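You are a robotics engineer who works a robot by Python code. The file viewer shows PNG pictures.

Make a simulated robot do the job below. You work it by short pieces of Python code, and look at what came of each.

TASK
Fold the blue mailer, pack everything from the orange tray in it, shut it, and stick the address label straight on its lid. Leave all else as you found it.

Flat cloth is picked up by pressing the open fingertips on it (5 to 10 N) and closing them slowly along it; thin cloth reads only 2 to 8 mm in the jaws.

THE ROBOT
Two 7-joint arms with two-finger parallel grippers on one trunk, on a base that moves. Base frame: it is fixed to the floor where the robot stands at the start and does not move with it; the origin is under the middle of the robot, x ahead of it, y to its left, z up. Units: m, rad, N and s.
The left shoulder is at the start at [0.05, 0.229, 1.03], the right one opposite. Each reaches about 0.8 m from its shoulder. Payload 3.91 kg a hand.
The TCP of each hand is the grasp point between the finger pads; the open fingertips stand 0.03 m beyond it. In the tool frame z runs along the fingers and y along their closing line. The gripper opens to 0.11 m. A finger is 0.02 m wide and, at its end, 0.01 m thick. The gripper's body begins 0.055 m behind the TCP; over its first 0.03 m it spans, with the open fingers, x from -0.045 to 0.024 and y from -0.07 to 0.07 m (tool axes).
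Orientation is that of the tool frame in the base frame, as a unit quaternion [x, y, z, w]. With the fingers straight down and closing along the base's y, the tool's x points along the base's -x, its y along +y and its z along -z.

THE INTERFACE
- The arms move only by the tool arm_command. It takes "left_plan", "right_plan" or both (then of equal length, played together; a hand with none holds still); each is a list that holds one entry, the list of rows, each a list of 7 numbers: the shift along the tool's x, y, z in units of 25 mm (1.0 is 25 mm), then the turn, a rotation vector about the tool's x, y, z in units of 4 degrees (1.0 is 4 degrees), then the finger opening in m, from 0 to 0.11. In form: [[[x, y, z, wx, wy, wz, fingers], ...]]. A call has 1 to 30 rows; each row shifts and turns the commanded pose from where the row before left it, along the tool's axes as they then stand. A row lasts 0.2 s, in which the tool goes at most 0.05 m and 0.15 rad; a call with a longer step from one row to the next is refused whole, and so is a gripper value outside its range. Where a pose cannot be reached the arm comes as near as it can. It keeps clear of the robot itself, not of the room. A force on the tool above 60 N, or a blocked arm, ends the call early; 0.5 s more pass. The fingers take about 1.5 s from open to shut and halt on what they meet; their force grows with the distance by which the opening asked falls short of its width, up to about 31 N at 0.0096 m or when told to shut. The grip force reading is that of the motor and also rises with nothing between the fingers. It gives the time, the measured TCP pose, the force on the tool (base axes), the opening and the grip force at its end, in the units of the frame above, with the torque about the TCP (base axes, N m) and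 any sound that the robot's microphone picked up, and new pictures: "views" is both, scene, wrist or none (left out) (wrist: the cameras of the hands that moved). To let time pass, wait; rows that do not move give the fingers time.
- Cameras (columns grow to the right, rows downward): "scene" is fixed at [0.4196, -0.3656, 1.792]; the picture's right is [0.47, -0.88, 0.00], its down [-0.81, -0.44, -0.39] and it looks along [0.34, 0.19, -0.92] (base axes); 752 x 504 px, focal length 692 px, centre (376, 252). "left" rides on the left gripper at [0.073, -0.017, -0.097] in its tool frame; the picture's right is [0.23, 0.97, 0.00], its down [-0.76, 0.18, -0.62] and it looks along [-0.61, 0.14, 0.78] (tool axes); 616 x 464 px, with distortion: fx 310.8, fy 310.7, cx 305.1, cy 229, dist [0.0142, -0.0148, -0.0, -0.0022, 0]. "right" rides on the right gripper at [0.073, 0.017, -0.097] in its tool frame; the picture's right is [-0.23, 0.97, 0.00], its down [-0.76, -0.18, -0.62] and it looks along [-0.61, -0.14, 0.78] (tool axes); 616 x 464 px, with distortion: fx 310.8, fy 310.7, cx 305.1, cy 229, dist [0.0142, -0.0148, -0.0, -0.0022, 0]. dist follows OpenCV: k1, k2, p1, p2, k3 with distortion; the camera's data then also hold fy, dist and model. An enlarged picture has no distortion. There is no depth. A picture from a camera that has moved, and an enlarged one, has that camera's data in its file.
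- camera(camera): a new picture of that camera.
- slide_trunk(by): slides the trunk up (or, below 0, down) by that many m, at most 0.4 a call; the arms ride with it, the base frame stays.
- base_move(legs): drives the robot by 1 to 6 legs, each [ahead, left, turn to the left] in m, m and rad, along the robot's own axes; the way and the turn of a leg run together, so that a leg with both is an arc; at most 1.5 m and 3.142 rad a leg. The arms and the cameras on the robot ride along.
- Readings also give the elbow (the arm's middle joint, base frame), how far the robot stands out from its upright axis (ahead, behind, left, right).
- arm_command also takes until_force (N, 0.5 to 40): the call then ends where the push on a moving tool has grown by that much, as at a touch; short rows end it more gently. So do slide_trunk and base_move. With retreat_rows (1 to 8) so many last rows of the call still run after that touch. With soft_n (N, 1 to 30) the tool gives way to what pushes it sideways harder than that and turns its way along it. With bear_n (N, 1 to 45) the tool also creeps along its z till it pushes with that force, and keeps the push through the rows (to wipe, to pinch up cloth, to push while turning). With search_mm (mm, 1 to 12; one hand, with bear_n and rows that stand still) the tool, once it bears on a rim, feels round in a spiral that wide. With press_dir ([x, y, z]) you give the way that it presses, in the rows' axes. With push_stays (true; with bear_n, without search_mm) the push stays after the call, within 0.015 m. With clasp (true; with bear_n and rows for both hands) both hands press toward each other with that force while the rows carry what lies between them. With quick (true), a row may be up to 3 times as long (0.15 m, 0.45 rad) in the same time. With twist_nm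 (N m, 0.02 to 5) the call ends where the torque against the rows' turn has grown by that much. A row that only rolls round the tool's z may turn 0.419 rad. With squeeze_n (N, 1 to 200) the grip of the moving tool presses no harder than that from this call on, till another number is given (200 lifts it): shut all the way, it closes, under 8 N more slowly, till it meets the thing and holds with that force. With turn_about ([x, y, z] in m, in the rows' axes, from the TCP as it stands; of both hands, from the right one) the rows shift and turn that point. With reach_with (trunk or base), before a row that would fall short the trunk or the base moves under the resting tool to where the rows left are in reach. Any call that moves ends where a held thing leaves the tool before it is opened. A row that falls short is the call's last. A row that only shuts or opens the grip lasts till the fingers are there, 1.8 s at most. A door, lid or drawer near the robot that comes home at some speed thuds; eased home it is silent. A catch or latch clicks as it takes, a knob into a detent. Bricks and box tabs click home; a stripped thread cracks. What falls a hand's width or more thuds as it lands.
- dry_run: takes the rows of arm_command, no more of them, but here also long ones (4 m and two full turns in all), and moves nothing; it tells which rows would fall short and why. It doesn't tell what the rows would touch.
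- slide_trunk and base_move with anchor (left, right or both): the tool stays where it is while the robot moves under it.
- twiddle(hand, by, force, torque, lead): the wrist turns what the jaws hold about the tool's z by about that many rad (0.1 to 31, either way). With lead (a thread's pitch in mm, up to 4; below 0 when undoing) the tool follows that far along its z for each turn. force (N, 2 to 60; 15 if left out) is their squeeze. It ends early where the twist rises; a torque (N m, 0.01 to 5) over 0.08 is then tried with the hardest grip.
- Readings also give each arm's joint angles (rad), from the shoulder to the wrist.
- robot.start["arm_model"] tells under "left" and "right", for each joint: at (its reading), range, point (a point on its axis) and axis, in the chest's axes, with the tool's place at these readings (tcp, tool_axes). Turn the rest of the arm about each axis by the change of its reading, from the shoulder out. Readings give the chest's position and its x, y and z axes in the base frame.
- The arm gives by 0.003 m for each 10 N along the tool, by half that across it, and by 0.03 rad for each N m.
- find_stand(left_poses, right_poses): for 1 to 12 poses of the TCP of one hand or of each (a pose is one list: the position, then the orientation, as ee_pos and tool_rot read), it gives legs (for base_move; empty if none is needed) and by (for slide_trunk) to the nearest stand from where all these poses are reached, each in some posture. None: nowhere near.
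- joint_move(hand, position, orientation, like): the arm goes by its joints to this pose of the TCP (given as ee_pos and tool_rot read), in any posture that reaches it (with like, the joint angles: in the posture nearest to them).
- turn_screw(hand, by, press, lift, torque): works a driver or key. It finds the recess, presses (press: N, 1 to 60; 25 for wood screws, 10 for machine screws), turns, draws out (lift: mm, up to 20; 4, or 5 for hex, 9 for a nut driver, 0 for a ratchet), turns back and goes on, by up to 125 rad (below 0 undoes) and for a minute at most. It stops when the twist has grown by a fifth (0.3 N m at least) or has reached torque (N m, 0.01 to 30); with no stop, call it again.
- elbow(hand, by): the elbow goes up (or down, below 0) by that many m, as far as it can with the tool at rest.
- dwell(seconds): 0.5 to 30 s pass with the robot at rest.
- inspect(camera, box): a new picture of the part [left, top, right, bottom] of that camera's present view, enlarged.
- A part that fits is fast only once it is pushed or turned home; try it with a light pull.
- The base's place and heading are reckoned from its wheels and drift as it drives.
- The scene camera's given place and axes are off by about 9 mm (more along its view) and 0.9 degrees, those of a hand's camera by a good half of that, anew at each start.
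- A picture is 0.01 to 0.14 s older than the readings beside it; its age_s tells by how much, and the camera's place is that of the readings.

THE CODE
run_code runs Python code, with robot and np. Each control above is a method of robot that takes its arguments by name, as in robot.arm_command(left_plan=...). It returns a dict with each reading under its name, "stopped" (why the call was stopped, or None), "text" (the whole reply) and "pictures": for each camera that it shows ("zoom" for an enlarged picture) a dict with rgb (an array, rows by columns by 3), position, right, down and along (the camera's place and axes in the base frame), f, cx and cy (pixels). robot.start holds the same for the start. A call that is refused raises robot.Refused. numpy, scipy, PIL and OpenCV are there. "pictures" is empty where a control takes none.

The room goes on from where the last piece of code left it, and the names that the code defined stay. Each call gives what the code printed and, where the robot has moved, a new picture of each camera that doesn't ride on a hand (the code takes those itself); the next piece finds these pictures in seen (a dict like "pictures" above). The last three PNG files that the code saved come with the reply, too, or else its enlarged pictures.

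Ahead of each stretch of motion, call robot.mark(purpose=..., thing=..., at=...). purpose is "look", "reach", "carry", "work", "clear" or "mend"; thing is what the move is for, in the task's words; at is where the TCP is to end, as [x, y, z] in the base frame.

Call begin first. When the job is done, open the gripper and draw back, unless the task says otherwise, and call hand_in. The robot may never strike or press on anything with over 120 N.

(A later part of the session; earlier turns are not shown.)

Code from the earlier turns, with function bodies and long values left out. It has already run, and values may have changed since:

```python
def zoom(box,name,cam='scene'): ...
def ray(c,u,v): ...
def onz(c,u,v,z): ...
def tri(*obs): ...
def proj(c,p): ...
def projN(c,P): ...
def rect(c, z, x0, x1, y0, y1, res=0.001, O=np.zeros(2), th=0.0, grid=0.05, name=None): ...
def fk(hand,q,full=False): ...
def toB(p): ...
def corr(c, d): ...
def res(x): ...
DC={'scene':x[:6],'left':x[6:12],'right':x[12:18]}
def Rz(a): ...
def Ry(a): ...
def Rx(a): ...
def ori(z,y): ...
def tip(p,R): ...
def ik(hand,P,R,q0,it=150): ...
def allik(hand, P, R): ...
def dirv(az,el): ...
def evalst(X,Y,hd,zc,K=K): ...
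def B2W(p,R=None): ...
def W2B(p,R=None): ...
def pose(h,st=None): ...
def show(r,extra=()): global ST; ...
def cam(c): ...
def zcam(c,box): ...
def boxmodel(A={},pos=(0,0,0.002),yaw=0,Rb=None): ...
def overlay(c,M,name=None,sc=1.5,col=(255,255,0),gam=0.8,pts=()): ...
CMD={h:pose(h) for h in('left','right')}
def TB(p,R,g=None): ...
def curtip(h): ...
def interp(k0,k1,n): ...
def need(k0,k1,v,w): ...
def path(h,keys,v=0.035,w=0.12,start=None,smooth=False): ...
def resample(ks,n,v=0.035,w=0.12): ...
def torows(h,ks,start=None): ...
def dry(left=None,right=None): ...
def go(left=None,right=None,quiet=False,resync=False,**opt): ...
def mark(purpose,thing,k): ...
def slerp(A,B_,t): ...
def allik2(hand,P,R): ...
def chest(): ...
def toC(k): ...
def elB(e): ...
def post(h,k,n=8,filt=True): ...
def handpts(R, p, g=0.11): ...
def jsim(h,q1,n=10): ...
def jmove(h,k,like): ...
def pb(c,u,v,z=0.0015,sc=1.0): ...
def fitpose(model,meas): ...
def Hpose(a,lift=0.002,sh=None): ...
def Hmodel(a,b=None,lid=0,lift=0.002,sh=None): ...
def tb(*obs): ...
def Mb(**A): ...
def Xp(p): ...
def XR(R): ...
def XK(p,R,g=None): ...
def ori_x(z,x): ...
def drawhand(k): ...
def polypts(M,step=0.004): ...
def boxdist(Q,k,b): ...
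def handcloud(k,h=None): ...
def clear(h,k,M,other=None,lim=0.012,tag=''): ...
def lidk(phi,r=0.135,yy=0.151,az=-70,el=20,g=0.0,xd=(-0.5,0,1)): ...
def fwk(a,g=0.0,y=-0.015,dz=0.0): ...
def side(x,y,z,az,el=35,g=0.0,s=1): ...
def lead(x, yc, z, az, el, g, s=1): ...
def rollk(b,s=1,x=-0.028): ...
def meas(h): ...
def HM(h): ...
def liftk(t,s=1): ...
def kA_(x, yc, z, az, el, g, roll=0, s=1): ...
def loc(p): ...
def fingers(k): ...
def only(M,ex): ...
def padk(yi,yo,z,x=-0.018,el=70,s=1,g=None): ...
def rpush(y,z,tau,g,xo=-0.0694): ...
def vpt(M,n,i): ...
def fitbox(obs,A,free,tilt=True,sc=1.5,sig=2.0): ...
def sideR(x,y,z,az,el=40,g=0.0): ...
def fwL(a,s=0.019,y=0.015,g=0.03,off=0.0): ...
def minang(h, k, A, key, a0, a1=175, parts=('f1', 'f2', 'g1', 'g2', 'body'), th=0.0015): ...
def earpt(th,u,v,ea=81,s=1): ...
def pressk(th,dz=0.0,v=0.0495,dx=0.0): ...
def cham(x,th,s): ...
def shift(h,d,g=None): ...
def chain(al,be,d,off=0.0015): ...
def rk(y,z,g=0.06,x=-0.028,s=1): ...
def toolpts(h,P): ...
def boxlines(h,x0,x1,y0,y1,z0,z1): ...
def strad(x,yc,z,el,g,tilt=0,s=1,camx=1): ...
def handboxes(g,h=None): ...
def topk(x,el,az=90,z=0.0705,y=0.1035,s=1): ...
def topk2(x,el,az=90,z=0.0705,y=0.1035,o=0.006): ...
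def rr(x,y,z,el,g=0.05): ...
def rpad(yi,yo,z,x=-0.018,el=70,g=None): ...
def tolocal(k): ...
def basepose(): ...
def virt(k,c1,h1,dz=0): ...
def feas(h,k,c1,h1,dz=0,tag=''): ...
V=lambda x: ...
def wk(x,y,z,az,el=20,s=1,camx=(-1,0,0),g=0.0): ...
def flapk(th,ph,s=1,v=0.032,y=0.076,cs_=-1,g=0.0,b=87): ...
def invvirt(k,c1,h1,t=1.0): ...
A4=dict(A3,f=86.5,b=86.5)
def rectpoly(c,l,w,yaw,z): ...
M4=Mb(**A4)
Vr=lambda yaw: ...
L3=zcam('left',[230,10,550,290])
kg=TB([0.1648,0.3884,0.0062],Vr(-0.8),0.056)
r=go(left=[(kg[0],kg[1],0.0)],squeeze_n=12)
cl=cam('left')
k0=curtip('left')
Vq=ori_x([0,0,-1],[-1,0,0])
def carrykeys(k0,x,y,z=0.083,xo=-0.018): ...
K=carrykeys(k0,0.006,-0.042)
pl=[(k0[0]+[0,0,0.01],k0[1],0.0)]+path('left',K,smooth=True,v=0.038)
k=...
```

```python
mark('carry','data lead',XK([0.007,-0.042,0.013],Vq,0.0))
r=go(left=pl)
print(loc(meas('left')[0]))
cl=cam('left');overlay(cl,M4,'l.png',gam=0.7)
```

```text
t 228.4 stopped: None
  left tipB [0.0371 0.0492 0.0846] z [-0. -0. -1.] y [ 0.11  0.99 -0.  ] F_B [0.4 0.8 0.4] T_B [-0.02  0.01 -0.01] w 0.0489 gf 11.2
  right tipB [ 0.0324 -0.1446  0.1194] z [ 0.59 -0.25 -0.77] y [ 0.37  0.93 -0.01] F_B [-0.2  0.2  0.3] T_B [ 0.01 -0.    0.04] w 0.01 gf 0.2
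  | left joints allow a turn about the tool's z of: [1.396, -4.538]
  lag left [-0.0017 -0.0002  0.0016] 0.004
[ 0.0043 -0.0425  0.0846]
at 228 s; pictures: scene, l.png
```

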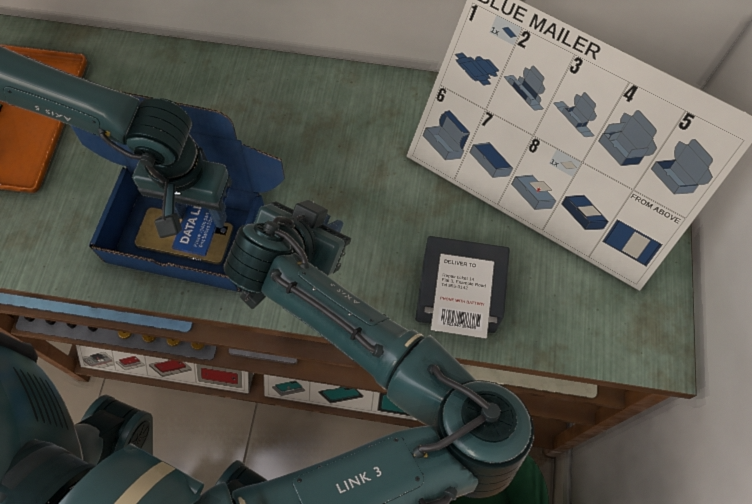

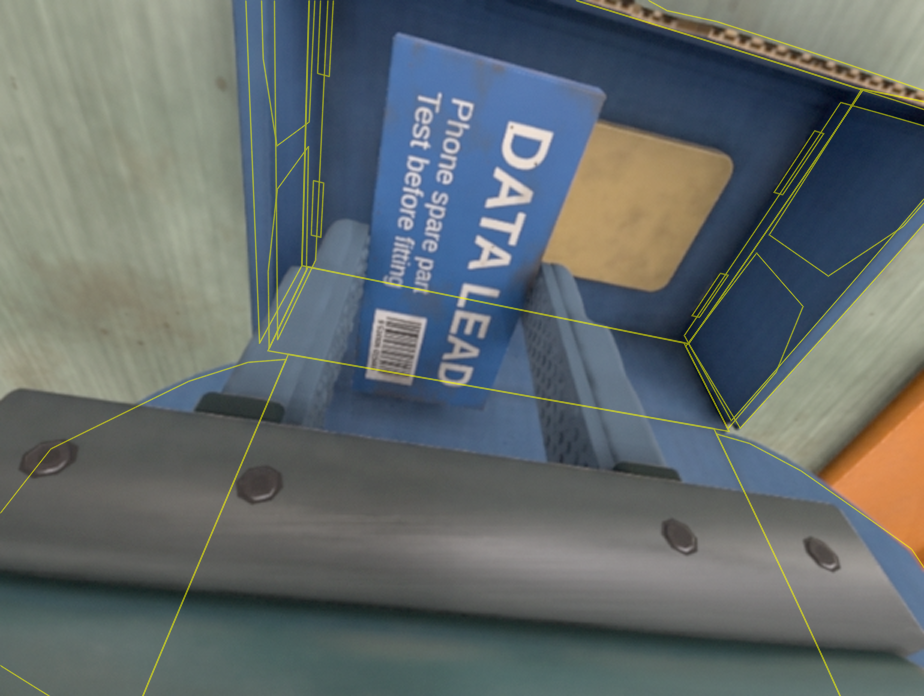

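```python
r=go(left=path('left',[XK([0.0085,-0.042,0.022],Vq,0.0)],v=0.022),quiet=True)
r=go(left=path('left',[XK([0.0085,-0.042,0.007],Vq,0.0)],v=0.003),until_force=2.5,quiet=True)
print(loc(meas('left')[0]))
cl1=cam('left');overlay(cl1,M4,'l1.png',gam=0.7)
CMD['left']=pose('left');k0=curtip('left');ko=(k0[0],k0[1],0.058)
def backkeys(ko,kl):
    p=loc(ko[0])
    return [XK([p[0]-0.004,p[1],0.095],Vq,ko[2]),XK([-0.02,0.15,0.10],Vq,(ko[2]+kl[2])/2),TB([0.045,0.36,0.095],slerp(ko[1],kl[1],0.6),kl[2]),TB([kl[0][0]-0.008,kl[0][1]-0.003,0.07],kl[1],kl[2]),kl]
kb=TB([0.2165,0.4685,0.032],Vr(-1),0.043)
pl=[ko,ko,ko]+path('left',backkeys(ko,kb),start=ko,smooth=True,v=0.042)
t=dry(left=pl+[TB([0.2165,0.4685,0.002],Vr(-1),0.043)])
if 'every row' in t and 0.010<meas('left')[0][2]<0.017:
    mark('clear','data lead',pl[4]);r=go(left=pl[:5],quiet=True)
    mark('reach','battery',TB([0.2165,0.4685,0.003],Vr(-1),0.043));r=go(left=pl[5:])
    cl=cam('left');overlay(cl,{'b':rectpoly((0.2165,0.469),0.048,0.0325,-1,0.008)},'l.png',gam=0.9)
```

```text
lag left [-0.0009 -0.0007  0.0027] 0.005
t 230.9 stopped: stopped in row 5 (left hand): the force on the tool changed by as much as was asked; the commanded pose now lies on the row's line, as far along as the tool got
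  left tipB [0.0402 0.0489 0.0135] z [-0. -0. -1.] y [ 0.11  0.99 -0.  ] F_B [-0.3  0.3  1.4] T_B [-0.   -0.03  0.01] w 0.0489 gf 11.0
  right tipB [ 0.0322 -0.1449  0.1193] z [ 0.59 -0.25 -0.77] y [ 0.37  0.93 -0.01] F_B [-0.1  0.6  1.2] T_B [0.   0.   0.03] w 0.01 gf 0.0
  | left joints allow a turn about the tool's z of: [1.396, -4.538]
  | stopped in row 5 (left hand): the force on the tool changed by as much as was asked; the commanded pose now lies on the row's line, as far along as the tool got
[ 0.0074 -0.0425  0.0135]
dry: every row is in reach
t 235.7 stopped: None
  left tipB [0.2163 0.4664 0.0337] z [-0.01 -0.   -1.  ] y [ 0.02  1.   -0.  ] F_B [ 0.1  0.4 -0.9] T_B [-0.01 -0.02 -0.01] w 0.0431 gf 0.1
  right tipB [ 0.0323 -0.1449  0.1195] z [ 0.59 -0.25 -0.77] y [ 0.37  0.93 -0.01] F_B [-0.1  0.  -0.5] T_B [ 0.   -0.04 -0.01] w 0.01 gf 0.0
  | left joints allow a turn about the tool's z of: [0.175, -5.76]
  lag left [ 0.     -0.002   0.0017] 0.009
at 236 s; pictures: scene, l1.png, l.png
```

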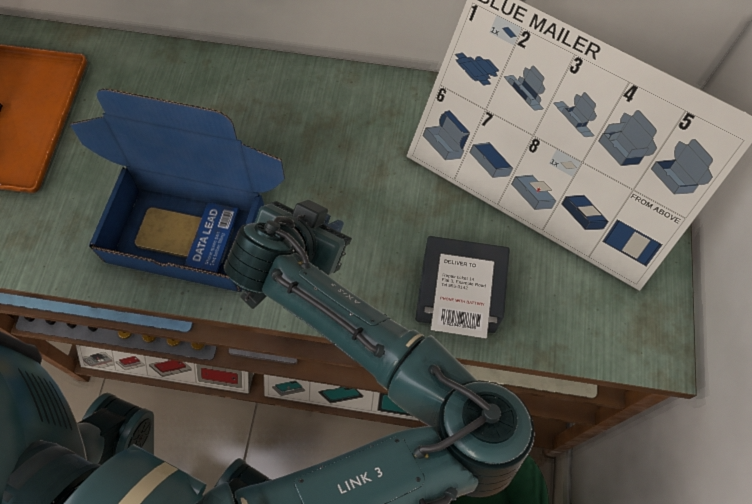

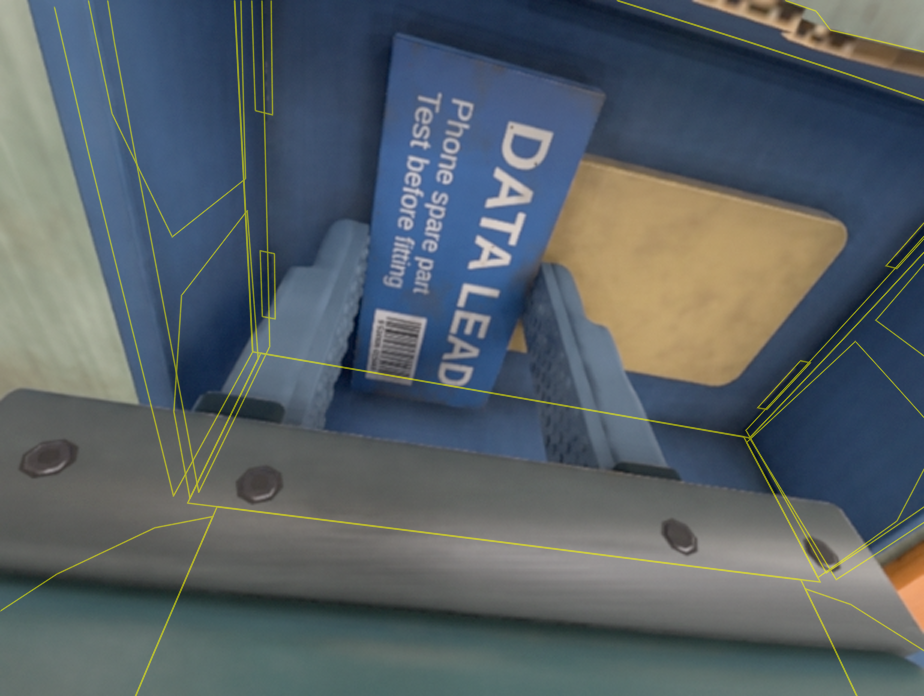

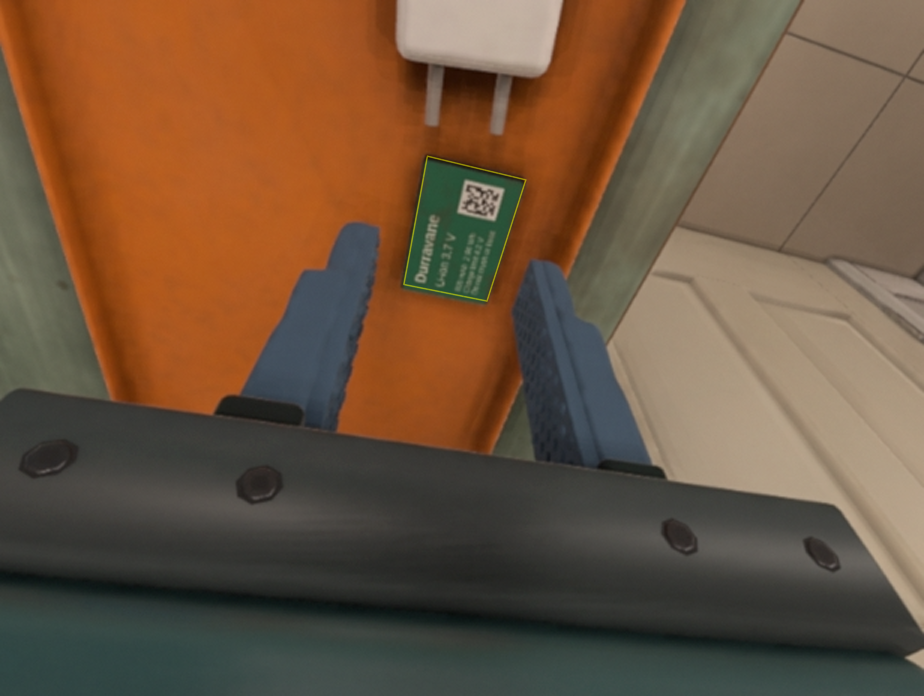

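```python
r=go(left=[TB([0.2175,0.471,0.011],Vr(-1),0.043)],quiet=True)
r=go(left=path('left',[TB([0.2175,0.471,-0.003],Vr(-1),0.043)],v=0.003),until_force=2.5,quiet=True)
k0=curtip('left');print(k0[0])
r=go(left=[(k0[0]+[0,0,0.0004],k0[1],0.0)],squeeze_n=8)
cl=cam('left');overlay(cl,{},'l.png',gam=0.9)
```

```text
lag left [ 0.0002 -0.0018  0.0013] 0.008
t 237.8 stopped: stopped in row 5 (left hand): the force on the tool changed by as much as was asked; the commanded pose now lies on the row's line, as far along as the tool got
  left tipB [0.2187 0.4714 0.0026] z [-0. -0. -1.] y [ 0.02  1.   -0.  ] F_B [0.8 0.2 0.3] T_B [0.   0.01 0.03] w 0.0431 gf 0.2
  right tipB [ 0.0323 -0.145   0.1193] z [ 0.59 -0.25 -0.77] y [ 0.37  0.93 -0.01] F_B [0.4 0.1 0.6] T_B [0.   0.   0.03] w 0.01 gf 0.1
  | left joints allow a turn about the tool's z of: [0.175, -5.76]
  | stopped in row 5 (left hand): the force on the tool changed by as much as was asked; the commanded pose now lies on the row's line, as far along as the tool got
[0.2187 0.4714 0.0026]
t 238.8 stopped: None
  left tipB [0.2185 0.4718 0.0027] z [-0.  0. -1.] y [0.02 1.   0.  ] F_B [-0.1 -0.6 -1. ] T_B [-0.01 -0.03 -0.01] w 0.0334 gf 7.2
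  right tipB [ 0.0323 -0.1449  0.1194] z [ 0.59 -0.25 -0.77] y [ 0.37  0.93 -0.01] F_B [-0.3 -0.5  0. ] T_B [ 0.01  0.01 -0.02] w 0.01 gf 0.1
  | left joints allow a turn about the tool's z of: [0.175, -5.76]
at 239 s; pictures: scene, l.png
```

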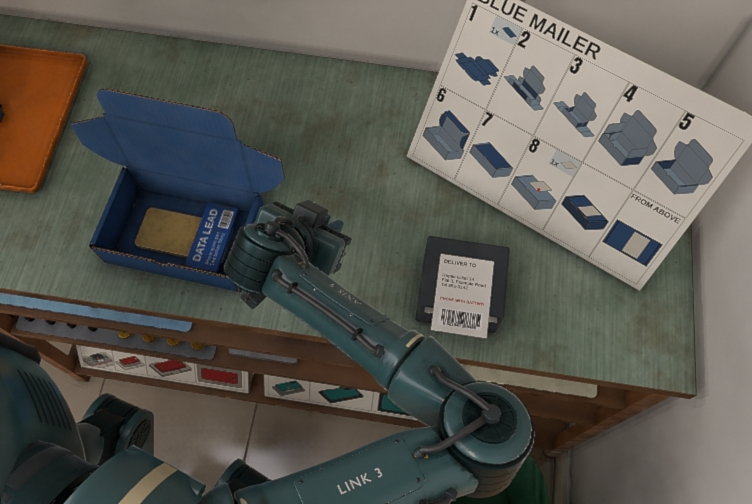

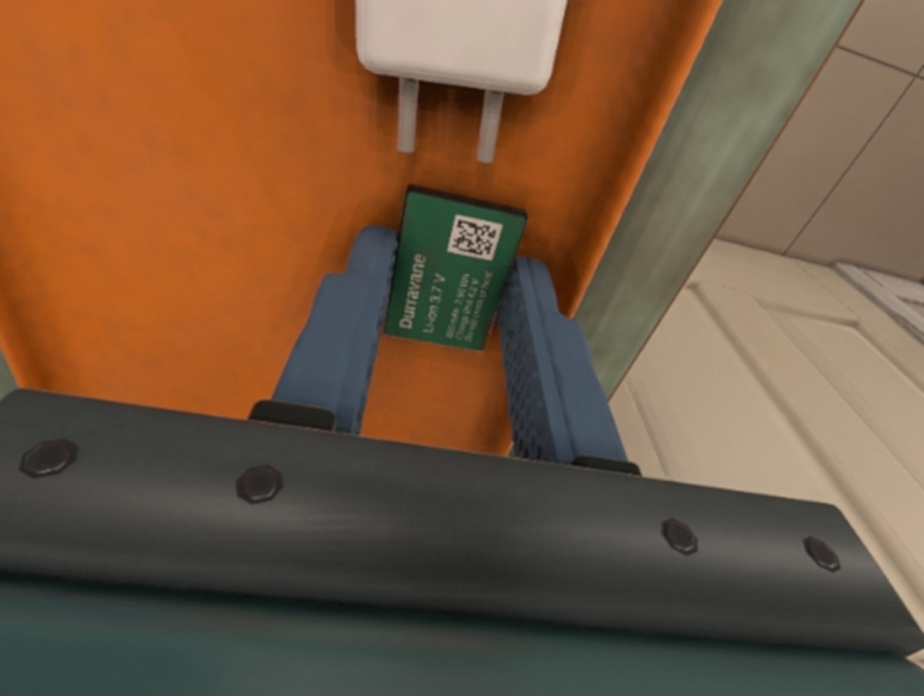

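```python
CMD['left']=pose('left');k0=curtip('left')
K=carrykeys(k0,0.004,0.0155);K[-1]=XK([0.004,0.0155,0.08],Vq,0.0);K.append(XK([0.004,0.0155,0.032],Vq,0.0))
pl=[(k0[0]+[0,0,0.01],k0[1],0.0)]+path('left',K,smooth=True,v=0.038)
for k in pl[6:]: clear('left',(k[0],k[1],0.035),M4,meas('right'),0.015,'%s'%loc(k[0]).round(3))
t=dry(left=pl)
if 'every row' in t:
    mark('carry','battery',XK([0.004,0.0155,0.012],Vq,0.0));r=go(left=pl)
    print(loc(meas('left')[0]))
    cl=cam('left');overlay(cl,M4,'l.png',gam=0.7)
```

```text
[-0.012  0.307  0.096] bench 97 | 
[-0.023  0.271  0.098] bench 99 | 
[-0.023  0.233  0.098] bench 99 | 
[-0.02   0.195  0.098] bench 99 | 
[-0.017  0.158  0.097] bench 98 | 
[-0.013  0.12   0.096] bench 97 | 
[-0.008  0.082  0.095] bench 96 | 
[-0.003  0.045  0.091] bench 92 | 
[0.004 0.017 0.07 ] bench 71 | 
[0.004 0.016 0.032] bench 33 | 
dry: every row is in reach
t 242.6 stopped: None
  left tipB [0.0461 0.1029 0.0306] z [ 0.01  0.   -1.  ] y [0.11 0.99 0.  ] F_B [-0.4  1.  -0.7] T_B [-0.01 -0.03  0.03] w 0.0333 gf 6.7
  right tipB [ 0.0323 -0.1449  0.1194] z [ 0.59 -0.25 -0.77] y [ 0.37  0.93 -0.01] F_B [-0.1  0.5  0.3] T_B [-0.01 -0.03  0.02] w 0.01 gf 0.0
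  | left joints allow a turn about the tool's z of: [1.396, -4.712]
  lag left [ 0.0027 -0.0041 -0.0014] 0.007
[0.0073 0.0118 0.0306]
at 243 s; pictures: scene, l.png
```

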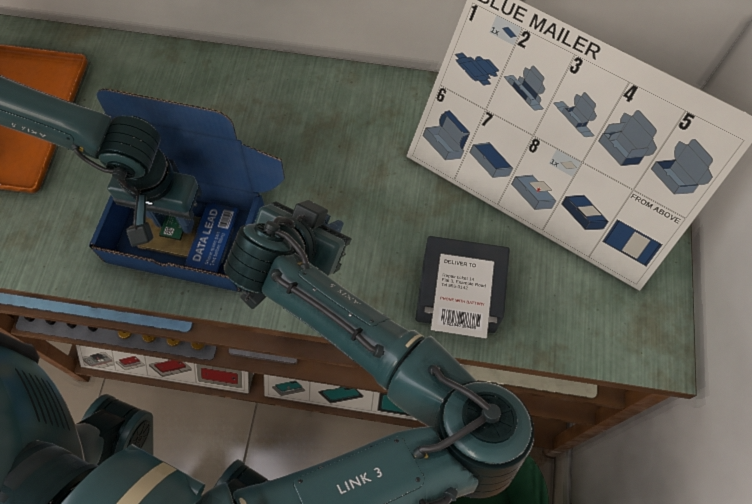

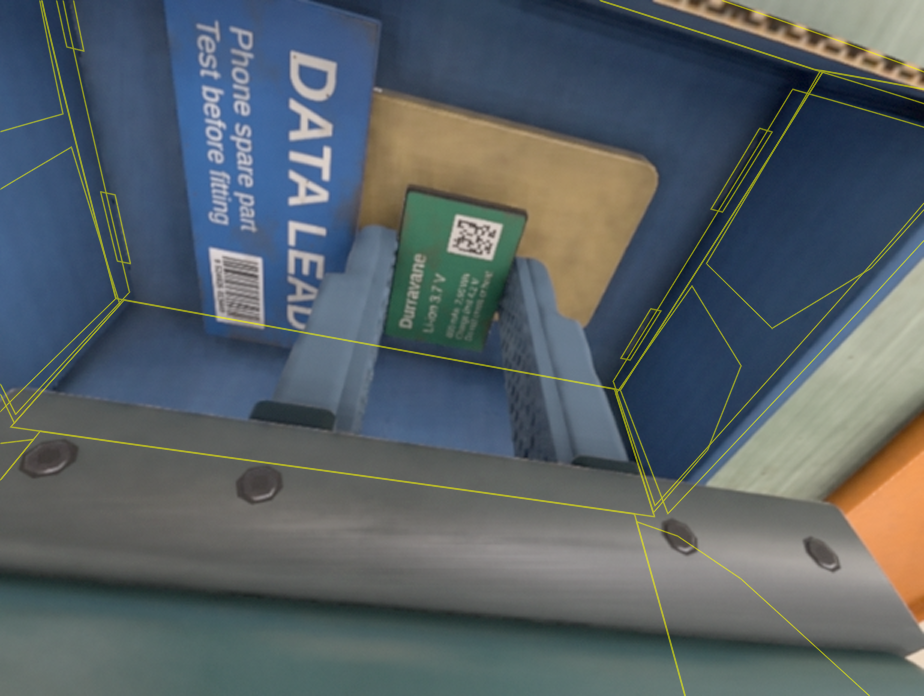

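```python
r=go(left=[shift('left',[-0.002,0.002,-0.011])],quiet=True)
r=go(left=path('left',[shift('left',[0,0,-0.014])],v=0.003),until_force=2.5,quiet=True)
print(loc(meas('left')[0]))
CMD['left']=pose('left');k0=curtip('left');ko=(k0[0],k0[1],0.039)
kc=TB([0.1378,0.4585,0.042],Vr(5.5),0.048)
pl=[ko,ko,ko]+path('left',backkeys(ko,kc),start=ko,smooth=True,v=0.042)
t=dry(left=pl+[TB([0.1378,0.4585,0.01],Vr(5.5),0.048)])
if 'every row' in t and 0.009<meas('left')[0][2]<0.015:
    mark('clear','battery',pl[4]);r=go(left=pl[:5],quiet=True)
    mark('reach','charger',TB([0.1378,0.4585,0.0105],Vr(5.5),0.048));r=go(left=pl[5:])
    cl=cam('left');overlay(cl,{'b':rectpoly((0.1378,0.4585),0.05,0.036,5.5,0.0225)},'l.png',gam=0.9)
```

```text
lag left [ 0.0016 -0.0036 -0.0008] 0.012
t 244.8 stopped: stopped in row 5 (left hand): the force on the tool changed by as much as was asked; the commanded pose now lies on the row's line, as far along as the tool got
  left tipB [0.0429 0.1053 0.0112] z [ 0.01 -0.   -1.  ] y [ 0.11  0.99 -0.  ] F_B [-0.4 -0.   1.4] T_B [-0.04 -0.02  0.02] w 0.0333 gf 6.6
  right tipB [ 0.0322 -0.1449  0.1193] z [ 0.59 -0.25 -0.77] y [ 0.37  0.93 -0.01] F_B [0.5 0.4 0.2] T_B [ 0.    0.03 -0.01] w 0.01 gf 0.2
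  | left joints allow a turn about the tool's z of: [1.396, -4.712]
  | stopped in row 5 (left hand): the force on the tool changed by as much as was asked; the commanded pose now lies on the row's line, as far along as the tool got
[0.0039 0.0138 0.0112]
dry: every row is in reach
t 249.0 stopped: None
  left tipB [0.1375 0.4605 0.043 ] z [-0.    0.01 -1.  ] y [-0.1   1.    0.01] F_B [-0.3  1.2  0.3] T_B [-0.02 -0.02 -0.04] w 0.0474 gf 0.0
  right tipB [ 0.0324 -0.145   0.1194] z [ 0.59 -0.25 -0.77] y [ 0.37  0.93 -0.01] F_B [-0.9 -1.2  0.4] T_B [ 0.01 -0.03  0.03] w 0.01 gf 0.1
  | left joints allow a turn about the tool's z of: [0.524, -5.236]
  lag left [-0.0002  0.0018  0.001 ] 0.01
at 249 s; pictures: scene, l.png
```

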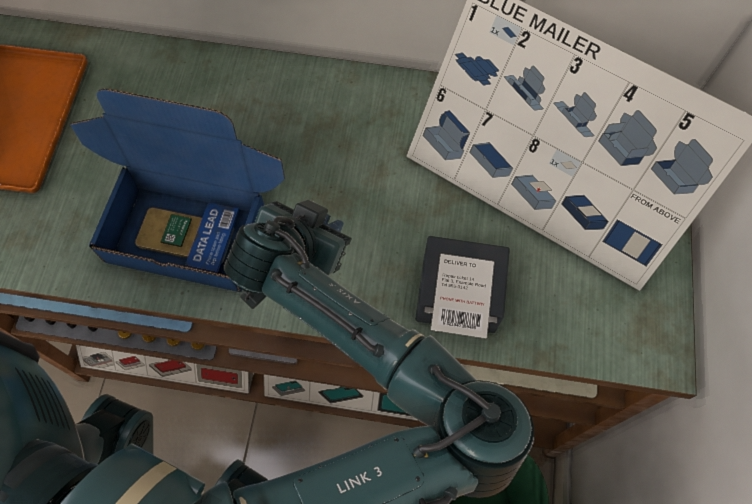

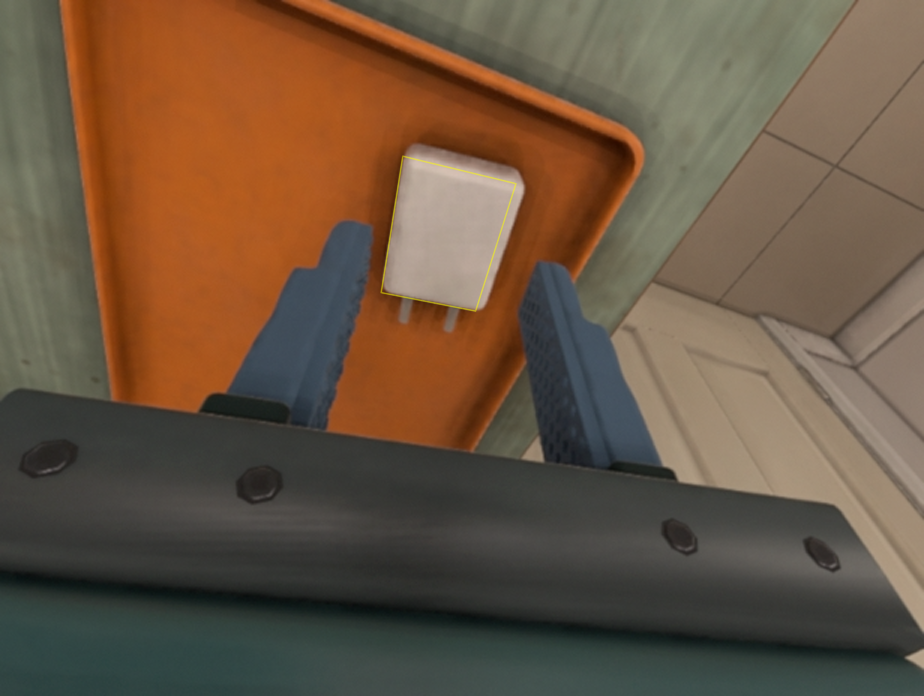

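```python
kg=TB([0.138,0.458,0.0098],Vr(5.5),0.05)
r=go(left=[TB([0.138,0.458,0.02],Vr(5.5),0.05),kg],quiet=True)
r=go(left=[(kg[0],kg[1],0.0)],squeeze_n=12)
w=r['left_gripper_width'];zc=meas('left')[0][2]
CMD['left']=pose('left');k0=curtip('left')
K=carrykeys(k0,0.003,0.054);K[-2]=XK([-0.004,0.075,0.097],Vq,0.0);K[-1]=XK([0.003,0.054,0.088],Vq,0.0);K.append(XK([0.003,0.054,0.036],Vq,0.0))
pl=[(k0[0]+[0,0,0.01],k0[1],0.0)]+path('left',K,smooth=True,v=0.036)
for k in pl[6:]: clear('left',(k[0],k[1],0.04),M4,meas('right'),0.015,'%s'%loc(k[0]).round(3))
t=dry(left=pl)
if 'every row' in t and 0.03<w<0.045:
    mark('carry','charger',XK([0.003,0.054,0.02],Vq,0.0));r=go(left=pl[:4],quiet=True)
    ct=cam('left');overlay(ct,{},'t.png',gam=0.9)
    r=go(left=pl[4:])
    print(loc(meas('left')[0]))
    cl=cam('left');overlay(cl,M4,'l.png',gam=0.7)
```

```text
lag left [-0.0007  0.001   0.0025] 0.01
t 251.0 stopped: None
  left tipB [0.1371 0.4592 0.0122] z [-0.    0.01 -1.  ] y [-0.1   1.    0.01] F_B [-0.3 -0.1 -0.3] T_B [ 0.01 -0.01  0.  ] w 0.039 gf 10.8
  right tipB [ 0.0323 -0.1449  0.1194] z [ 0.59 -0.25 -0.77] y [ 0.37  0.93 -0.01] F_B [ 0.  -0.2  0. ] T_B [-0.    0.04  0.  ] w 0.01 gf 0.1
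  | left joints allow a turn about the tool's z of: [0.524, -5.236]
  lag left [-0.0008  0.0009  0.0024] 0.01
[-0.023  0.25   0.099] bench 100 | 
[-0.021  0.215  0.098] bench 99 | 
[-0.018  0.179  0.098] bench 98 | 
[-0.015  0.144  0.097] bench 98 | 
[-0.01   0.109  0.097] bench 98 | 
[-0.003  0.074  0.095] bench 96 | 
[0.003 0.055 0.071] bench 72 | 
[0.003 0.054 0.036] bench 37 | g1-iL 11
dry: every row is in reach
t 254.8 stopped: None
  left tipB [0.0439 0.1457 0.0343] z [ 0. -0. -1.] y [ 0.11  0.99 -0.  ] F_B [-0.7 -0.1 -0.3] T_B [0.01 0.02 0.  ] w 0.039 gf 10.9
  right tipB [ 0.0323 -0.1449  0.1194] z [ 0.59 -0.25 -0.77] y [ 0.37  0.93 -0.01] F_B [0.1 0.5 0.8] T_B [0.01 0.02 0.02] w 0.01 gf 0.0
  | left joints allow a turn about the tool's z of: [1.396, -4.712]
  lag left [-0.0026  0.0005 -0.0017] 0.005
[0.0005 0.0541 0.0343]
at 255 s; pictures: scene, t.png, l.png
```

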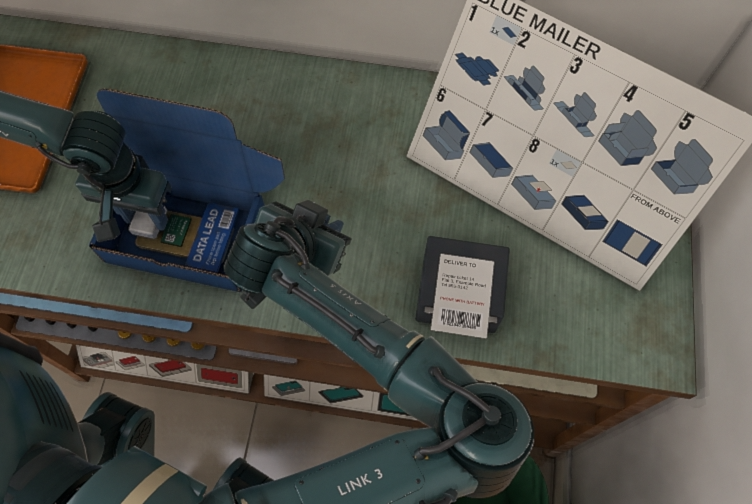

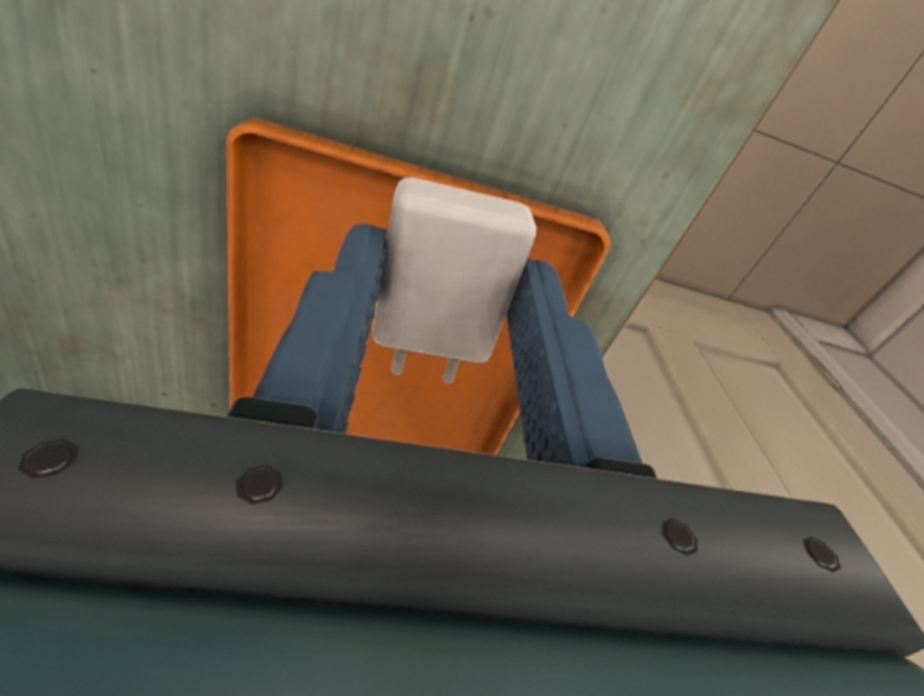

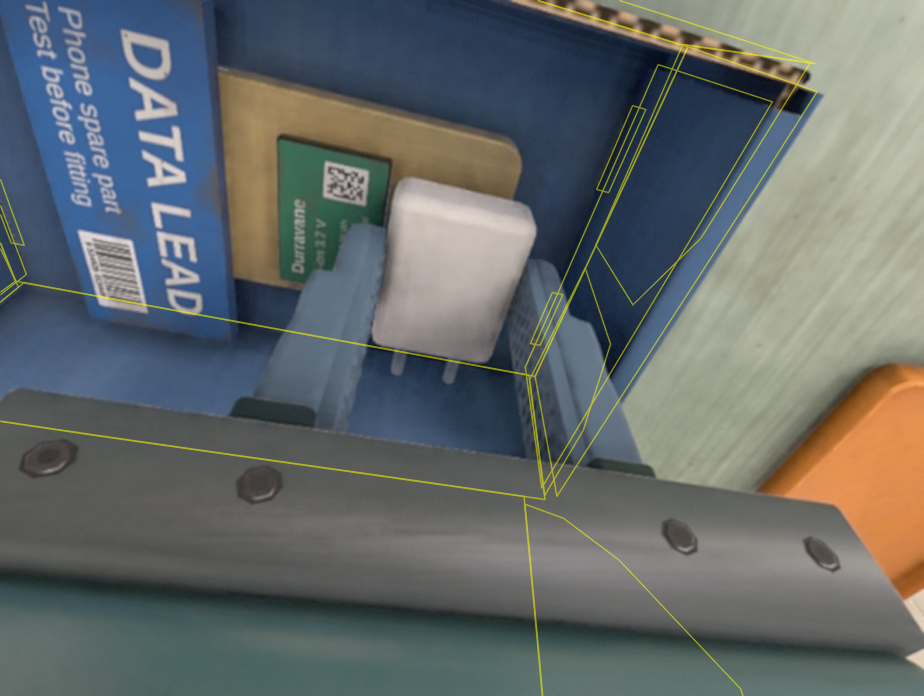

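```python
r=go(left=path('left',[shift('left',[0.001,0,-0.019])],v=0.003),until_force=2.5,quiet=True)
print(loc(meas('left')[0]))
CMD['left']=pose('left');CMD['right']=pose('right')
def wk(x,y,z,az,el=20,s=1,g=0.0): return XK([x,s*y,z],ori_x(dirv(az*s,el),[0,0,-1]),g)
def wingkeys(s): return [wk(0.094,0.146,0.123,-82,s=s),wk(0.045,0.143,0.123,-82,s=s),wk(0.02,0.125,0.123,-82,s=s),wk(0.014,0.095,0.123,-78,s=s),wk(0.032,0.066,0.123,-70,s=s),wk(0.063,0.05,0.123,-62,s=s)]
WR=wingkeys(-1);a=0
for k in path('right',WR[1:],start=WR[0],v=0.012,smooth=True):
    a=minang('right',k,A4,'wR',a,179,parts=('f1','f2','g1','g2','body','bump'))
    clear('right',k,only(Mb(**{**A4,'wR':a}),['wR']),None,0.012,'%s wing %d'%(loc(k[0]).round(3),a))
```

```text
t 256.9 stopped: stopped in row 7 (left hand): the force on the tool changed by as much as was asked; the commanded pose now lies on the row's line, as far along as the tool got
  left tipB [0.0456 0.146  0.0196] z [ 0. -0. -1.] y [ 0.11  0.99 -0.  ] F_B [-1.4  0.1  0.5] T_B [0.02 0.03 0.01] w 0.039 gf 10.7
  right tipB [ 0.0322 -0.1449  0.1193] z [ 0.59 -0.25 -0.77] y [ 0.37  0.93 -0.01] F_B [-1.1  0.3  0.6] T_B [0.   0.01 0.02] w 0.01 gf 0.1
  | left joints allow a turn about the tool's z of: [1.396, -4.712]
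  | stopped in row 7 (left hand): the force on the tool changed by as much as was asked; the commanded pose now lies on the row's line, as far along as the tool got
[0.0021 0.0546 0.0196]
[ 0.083 -0.145  0.123] wing 5 bench 73 | 
[ 0.071 -0.145  0.123] wing 19 bench 73 | 
[ 0.06  -0.143  0.123] wing 32 bench 73 | 
[ 0.048 -0.141  0.123] wing 44 bench 73 | 
[ 0.038 -0.137  0.123] wing 50 bench 73 | 
[ 0.028 -0.13   0.123] wing 58 bench 73 | 
[ 0.021 -0.122  0.123] wing 68 bench 73 | 
[ 0.017 -0.111  0.123] wing 80 bench 73 | 
[ 0.016 -0.1    0.123] wing 92 bench 73 | 
[ 0.019 -0.089  0.123] wing 104 bench 73 | 
[ 0.024 -0.078  0.123] wing 118 bench 73 | 
[ 0.032 -0.069  0.123] wing 132 bench 73 | 
[ 0.041 -0.062  0.123] wing 149 bench 73 | 
[ 0.052 -0.056  0.123] wing 165 bench 73 | 
[ 0.063 -0.05   0.123] wing 179 bench 73 | f1-lid 10, f2-lid 1, g2-lid 6
at 257 s; pictures: scene
```

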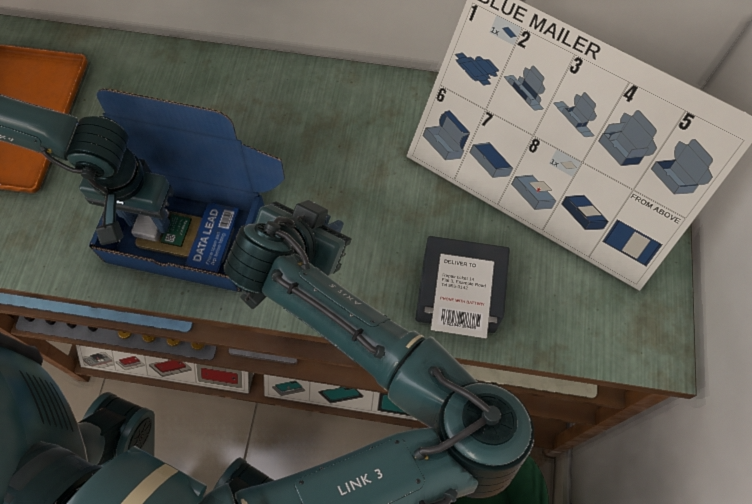

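```python
def wingkeys(s): return [wk(0.100,0.137,0.12,-65,s=s),wk(0.05,0.135,0.12,-65,s=s),wk(0.025,0.12,0.12,-67,s=s),wk(0.015,0.095,0.12,-67,s=s),wk(0.031,0.066,0.12,-65,s=s),wk(0.061,0.051,0.12,-62,s=s)]
WR=wingkeys(-1)
def clampk(s,x=0.002,z=0.036,g=0.0,el=52): return XK([x,s*0.1045,z],ori_x(dirv(0,el),[-1,0,-1]),g)
k0=curtip('left');ko=(k0[0],k0[1],0.046);kc=clampk(1,g=0.026)
KL=[XK([0.0,0.055,0.085],Vq,0.046),(Xp([-0.015,0.085,0.1]),slerp(ko[1],kc[1],0.6),0.034),clampk(1,-0.018,0.088,0.028),clampk(1,-0.008,0.06,0.026),kc]
pl=[ko]*3+path('left',KL,start=ko,smooth=True,v=0.025,w=0.12)
k0=curtip('right')
KR=[(Xp([0.07,-0.23,0.125]),slerp(k0[1],WR[0][1],0.6),0.0),wk(0.10,0.185,0.121,-65,s=-1),WR[0]]
pr=path('right',KR,smooth=True,w=0.14)
print(len(pl),len(pr))
for k in pl[3:]: clear('left',k,M4,None,0.01,'L %s'%loc(k[0]).round(3))
PRN={'prn':np.array([[-0.075,-0.275,0.076],[0.055,-0.275,0.076],[0.055,-0.4,0.076],[-0.075,-0.4,0.076]]),'prn2':np.array([[-0.06,-0.275,0.0],[0.055,-0.275,0.0],[0.055,-0.275,0.076],[-0.06,-0.275,0.076]])}
for k in pr: clear('right',k,{**M4,**PRN},None,0.025,'R %s'%loc(k[0]).round(3))
dry(left=pl,right=pr)
RB_=[wk(0.03,0.07,0.12,-65,s=-1),wk(0.02,0.12,0.122,-65,s=-1)]
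dry(right=pr+path('right',WR[1:]+RB_,start=WR[0]))
```

```text
13 12
L [0.001 0.055 0.043] bench 44 | g1-iL 7
L [0.    0.056 0.066] bench 67 | 
L [-0.004  0.063  0.086] bench 86 | 
L [-0.008  0.071  0.093] bench 92 | 
L [-0.012  0.08   0.096] bench 94 | 
L [-0.015  0.088  0.097] bench 93 | 
L [-0.017  0.096  0.093] bench 89 | 
L [-0.015  0.104  0.08 ] bench 75 | 
L [-0.007  0.104  0.058] bench 53 | f1-oL 10, f2-iL 10
L [0.002 0.104 0.036] bench 31 | f1-oL 9, f2-iL 10, g1-oL 9, g2-iL 10
R [ 0.028 -0.235  0.12 ] bench 114 | 
R [ 0.036 -0.234  0.121] bench 114 | 
R [ 0.043 -0.233  0.122] bench 115 | 
R [ 0.05  -0.232  0.123] bench 115 | 
R [ 0.058 -0.23   0.123] bench 115 | 
R [ 0.065 -0.227  0.124] bench 109 | 
R [ 0.072 -0.222  0.124] bench 102 | 
R [ 0.079 -0.215  0.124] bench 94 | 
R [ 0.086 -0.206  0.123] bench 86 | 
R [ 0.093 -0.194  0.122] bench 78 | 
R [ 0.099 -0.171  0.121] bench 71 | f1-wR 21
R [ 0.1   -0.137  0.12 ] bench 70 | f1-wR 8, f2-wR 18, g1-wR 1, g2-wR 17
dry: every row is in reach
dry: every row is in reach
at 257 s; pictures: scene
```

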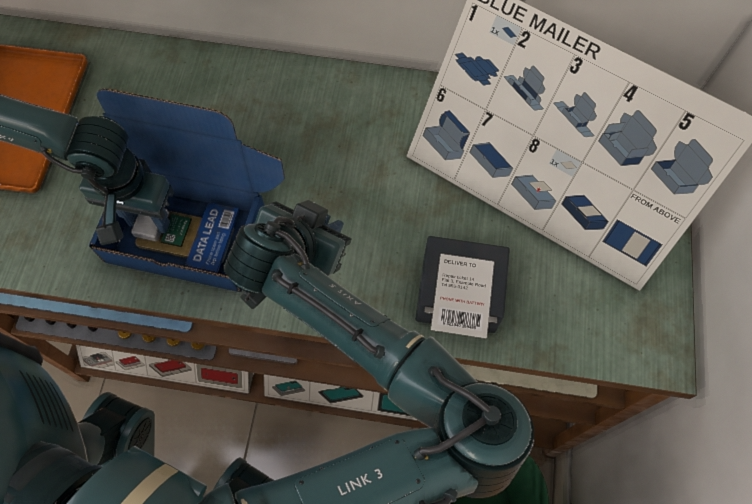

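```python
def wingkeys(s): return [wk(0.109,0.138,0.12,-65,s=s),wk(0.053,0.134,0.12,-65,s=s),wk(0.026,0.119,0.12,-67,s=s),wk(0.015,0.095,0.12,-67,s=s),wk(0.031,0.066,0.12,-65,s=s),wk(0.061,0.051,0.12,-62,s=s)]
WR=wingkeys(-1)
KR=[(Xp([0.07,-0.23,0.125]),slerp(k0[1],WR[0][1],0.6),0.0),wk(0.106,0.185,0.121,-65,s=-1),WR[0]]
pr=path('right',KR,smooth=True,w=0.14)
mark('reach','blue mailer left wall and right lid wing',kc)
r=go(left=pl,right=pr)
print(loc(meas('left')[0]),loc(meas('right')[0]))
cl=cam('left');overlay(cl,M4,'l.png',gam=0.7)
cr=cam('right');overlay(cr,M4,'r.png',gam=0.7)
```

```text
t 259.9 stopped: None
  left tipB [0.0527 0.1941 0.0358] z [ 0.61 -0.07 -0.79] y [ 0.11  0.99 -0.  ] F_B [0.4 0.7 0.6] T_B [ 0.02 -0.02  0.  ] w 0.0263 gf 0.0
  right tipB [ 0.1284 -0.0547  0.1196] z [ 0.48  0.81 -0.34] y [-0.86  0.52  0.  ] F_B [-0.3 -0.1 -0.1] T_B [-0.02  0.02 -0.01] w 0.0 gf 24.5
  | left joints allow a turn about the tool's z of: [2.269, -4.363]
  | right joints allow a turn about the tool's z of: [2.269, -4.887]
  lag left [ 0.0017 -0.0015 -0.0002] 0.004
  lag right [-0.0022  0.0024 -0.0004] 0.005
[0.0039 0.1031 0.0358] [ 0.1064 -0.1358  0.1196]
at 260 s; pictures: scene, l.png, r.png
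```

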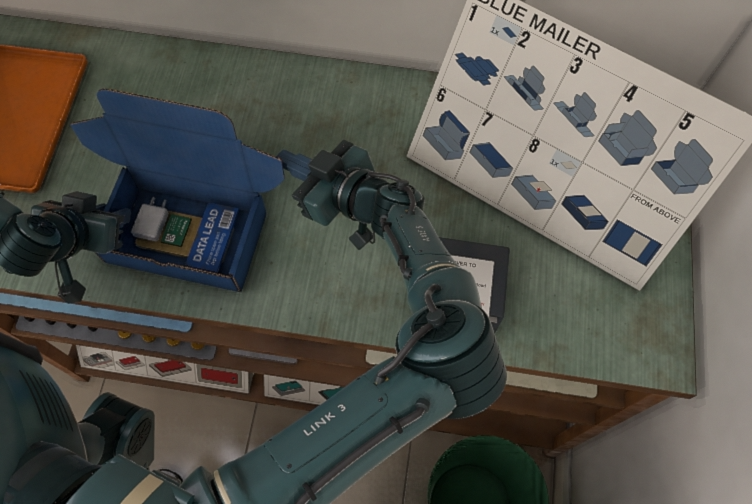

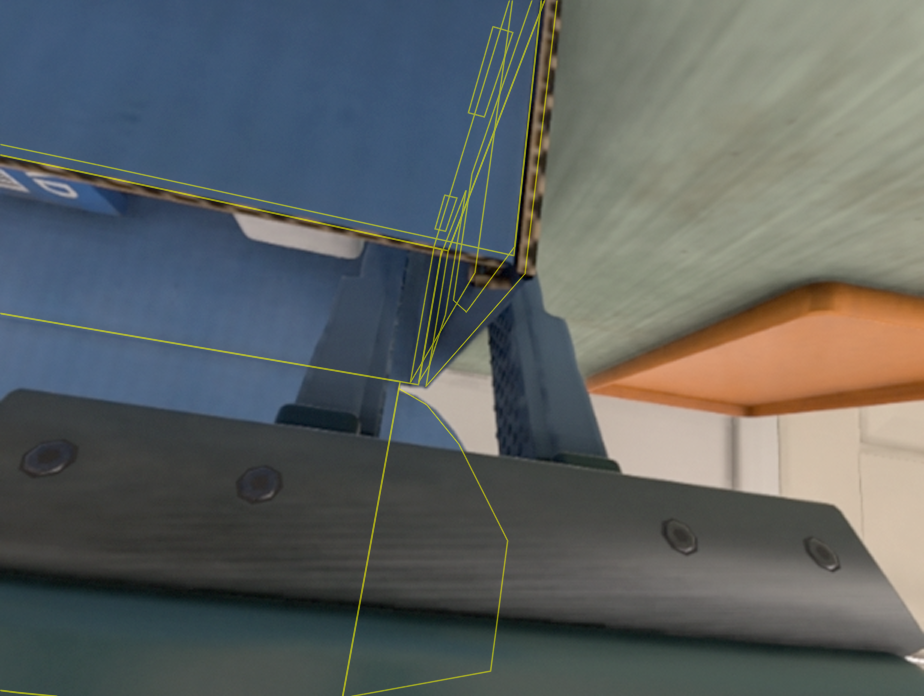

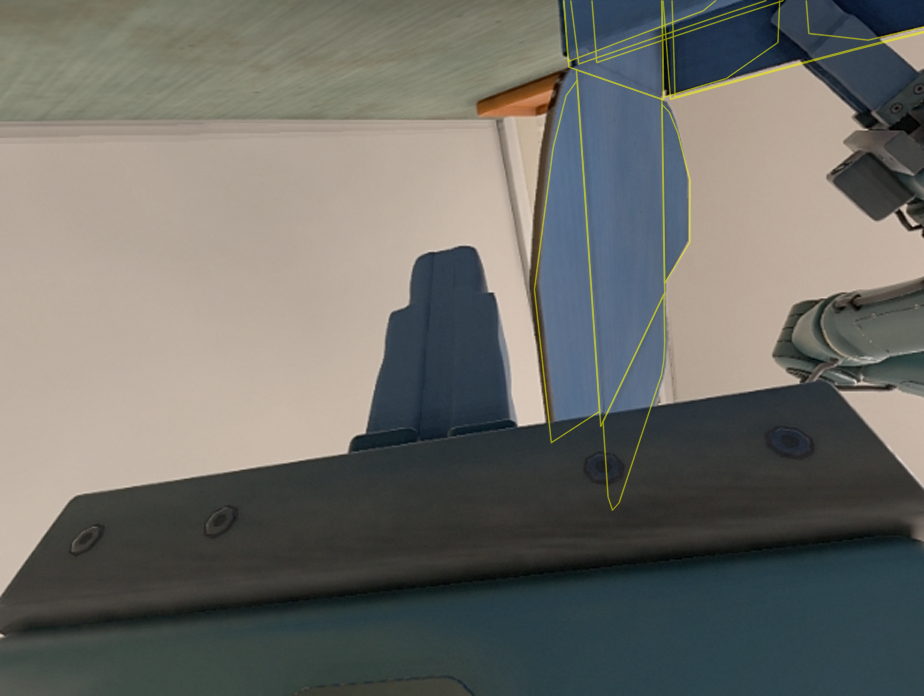

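```python
k=shift('left',[0,0.002,0],0.0)
mark('work','blue mailer right lid wing',WR[-1])
r=go(left=[k],squeeze_n=200,quiet=True);print(r['left_gripper_width'],r['left_grasp_force'])
CMD['right']=pose('right')
pr=path('right',WR[1:],v=0.012,smooth=True);print(len(pr))
r=go(left=[shift('left',[0,0,-0.003],0.0)],right=pr[:8])
print(loc(meas('right')[0]))
cr=cam('right');overlay(cr,M4,'r.png',gam=0.7)
zs=zcam('scene',[40,70,340,330]);overlay(zs,M4,'s.png',sc=1.5)
```

```text
lag left [0.0023 0.0002 0.0002] 0.004
0.0088 30.7
15
t 262.5 stopped: None
  left tipB [0.0508 0.1965 0.0363] z [ 0.61 -0.09 -0.79] y [ 0.13  0.99 -0.01] F_B [-0.2  1.2  6.5] T_B [-0.15  0.12 -0.5 ] w 0.0088 gf 30.9
  right tipB [ 0.0489 -0.0227  0.1197] z [ 0.47  0.81 -0.35] y [-0.87  0.5  -0.01] F_B [ 2.5 -2.8 -0.3] T_B [-0.03  0.   -0.15] w 0.0 gf 24.6
  | left joints allow a turn about the tool's z of: [2.269, -4.189]
  | right joints allow a turn about the tool's z of: [2.443, -5.061]
  lag left [-0.0004 -0.0006  0.0032] 0.022
  lag right [ 0.001  -0.0022 -0.0001] 0.014
[ 0.0239 -0.1127  0.1197]
at 263 s; pictures: scene, r.png, s.png
```

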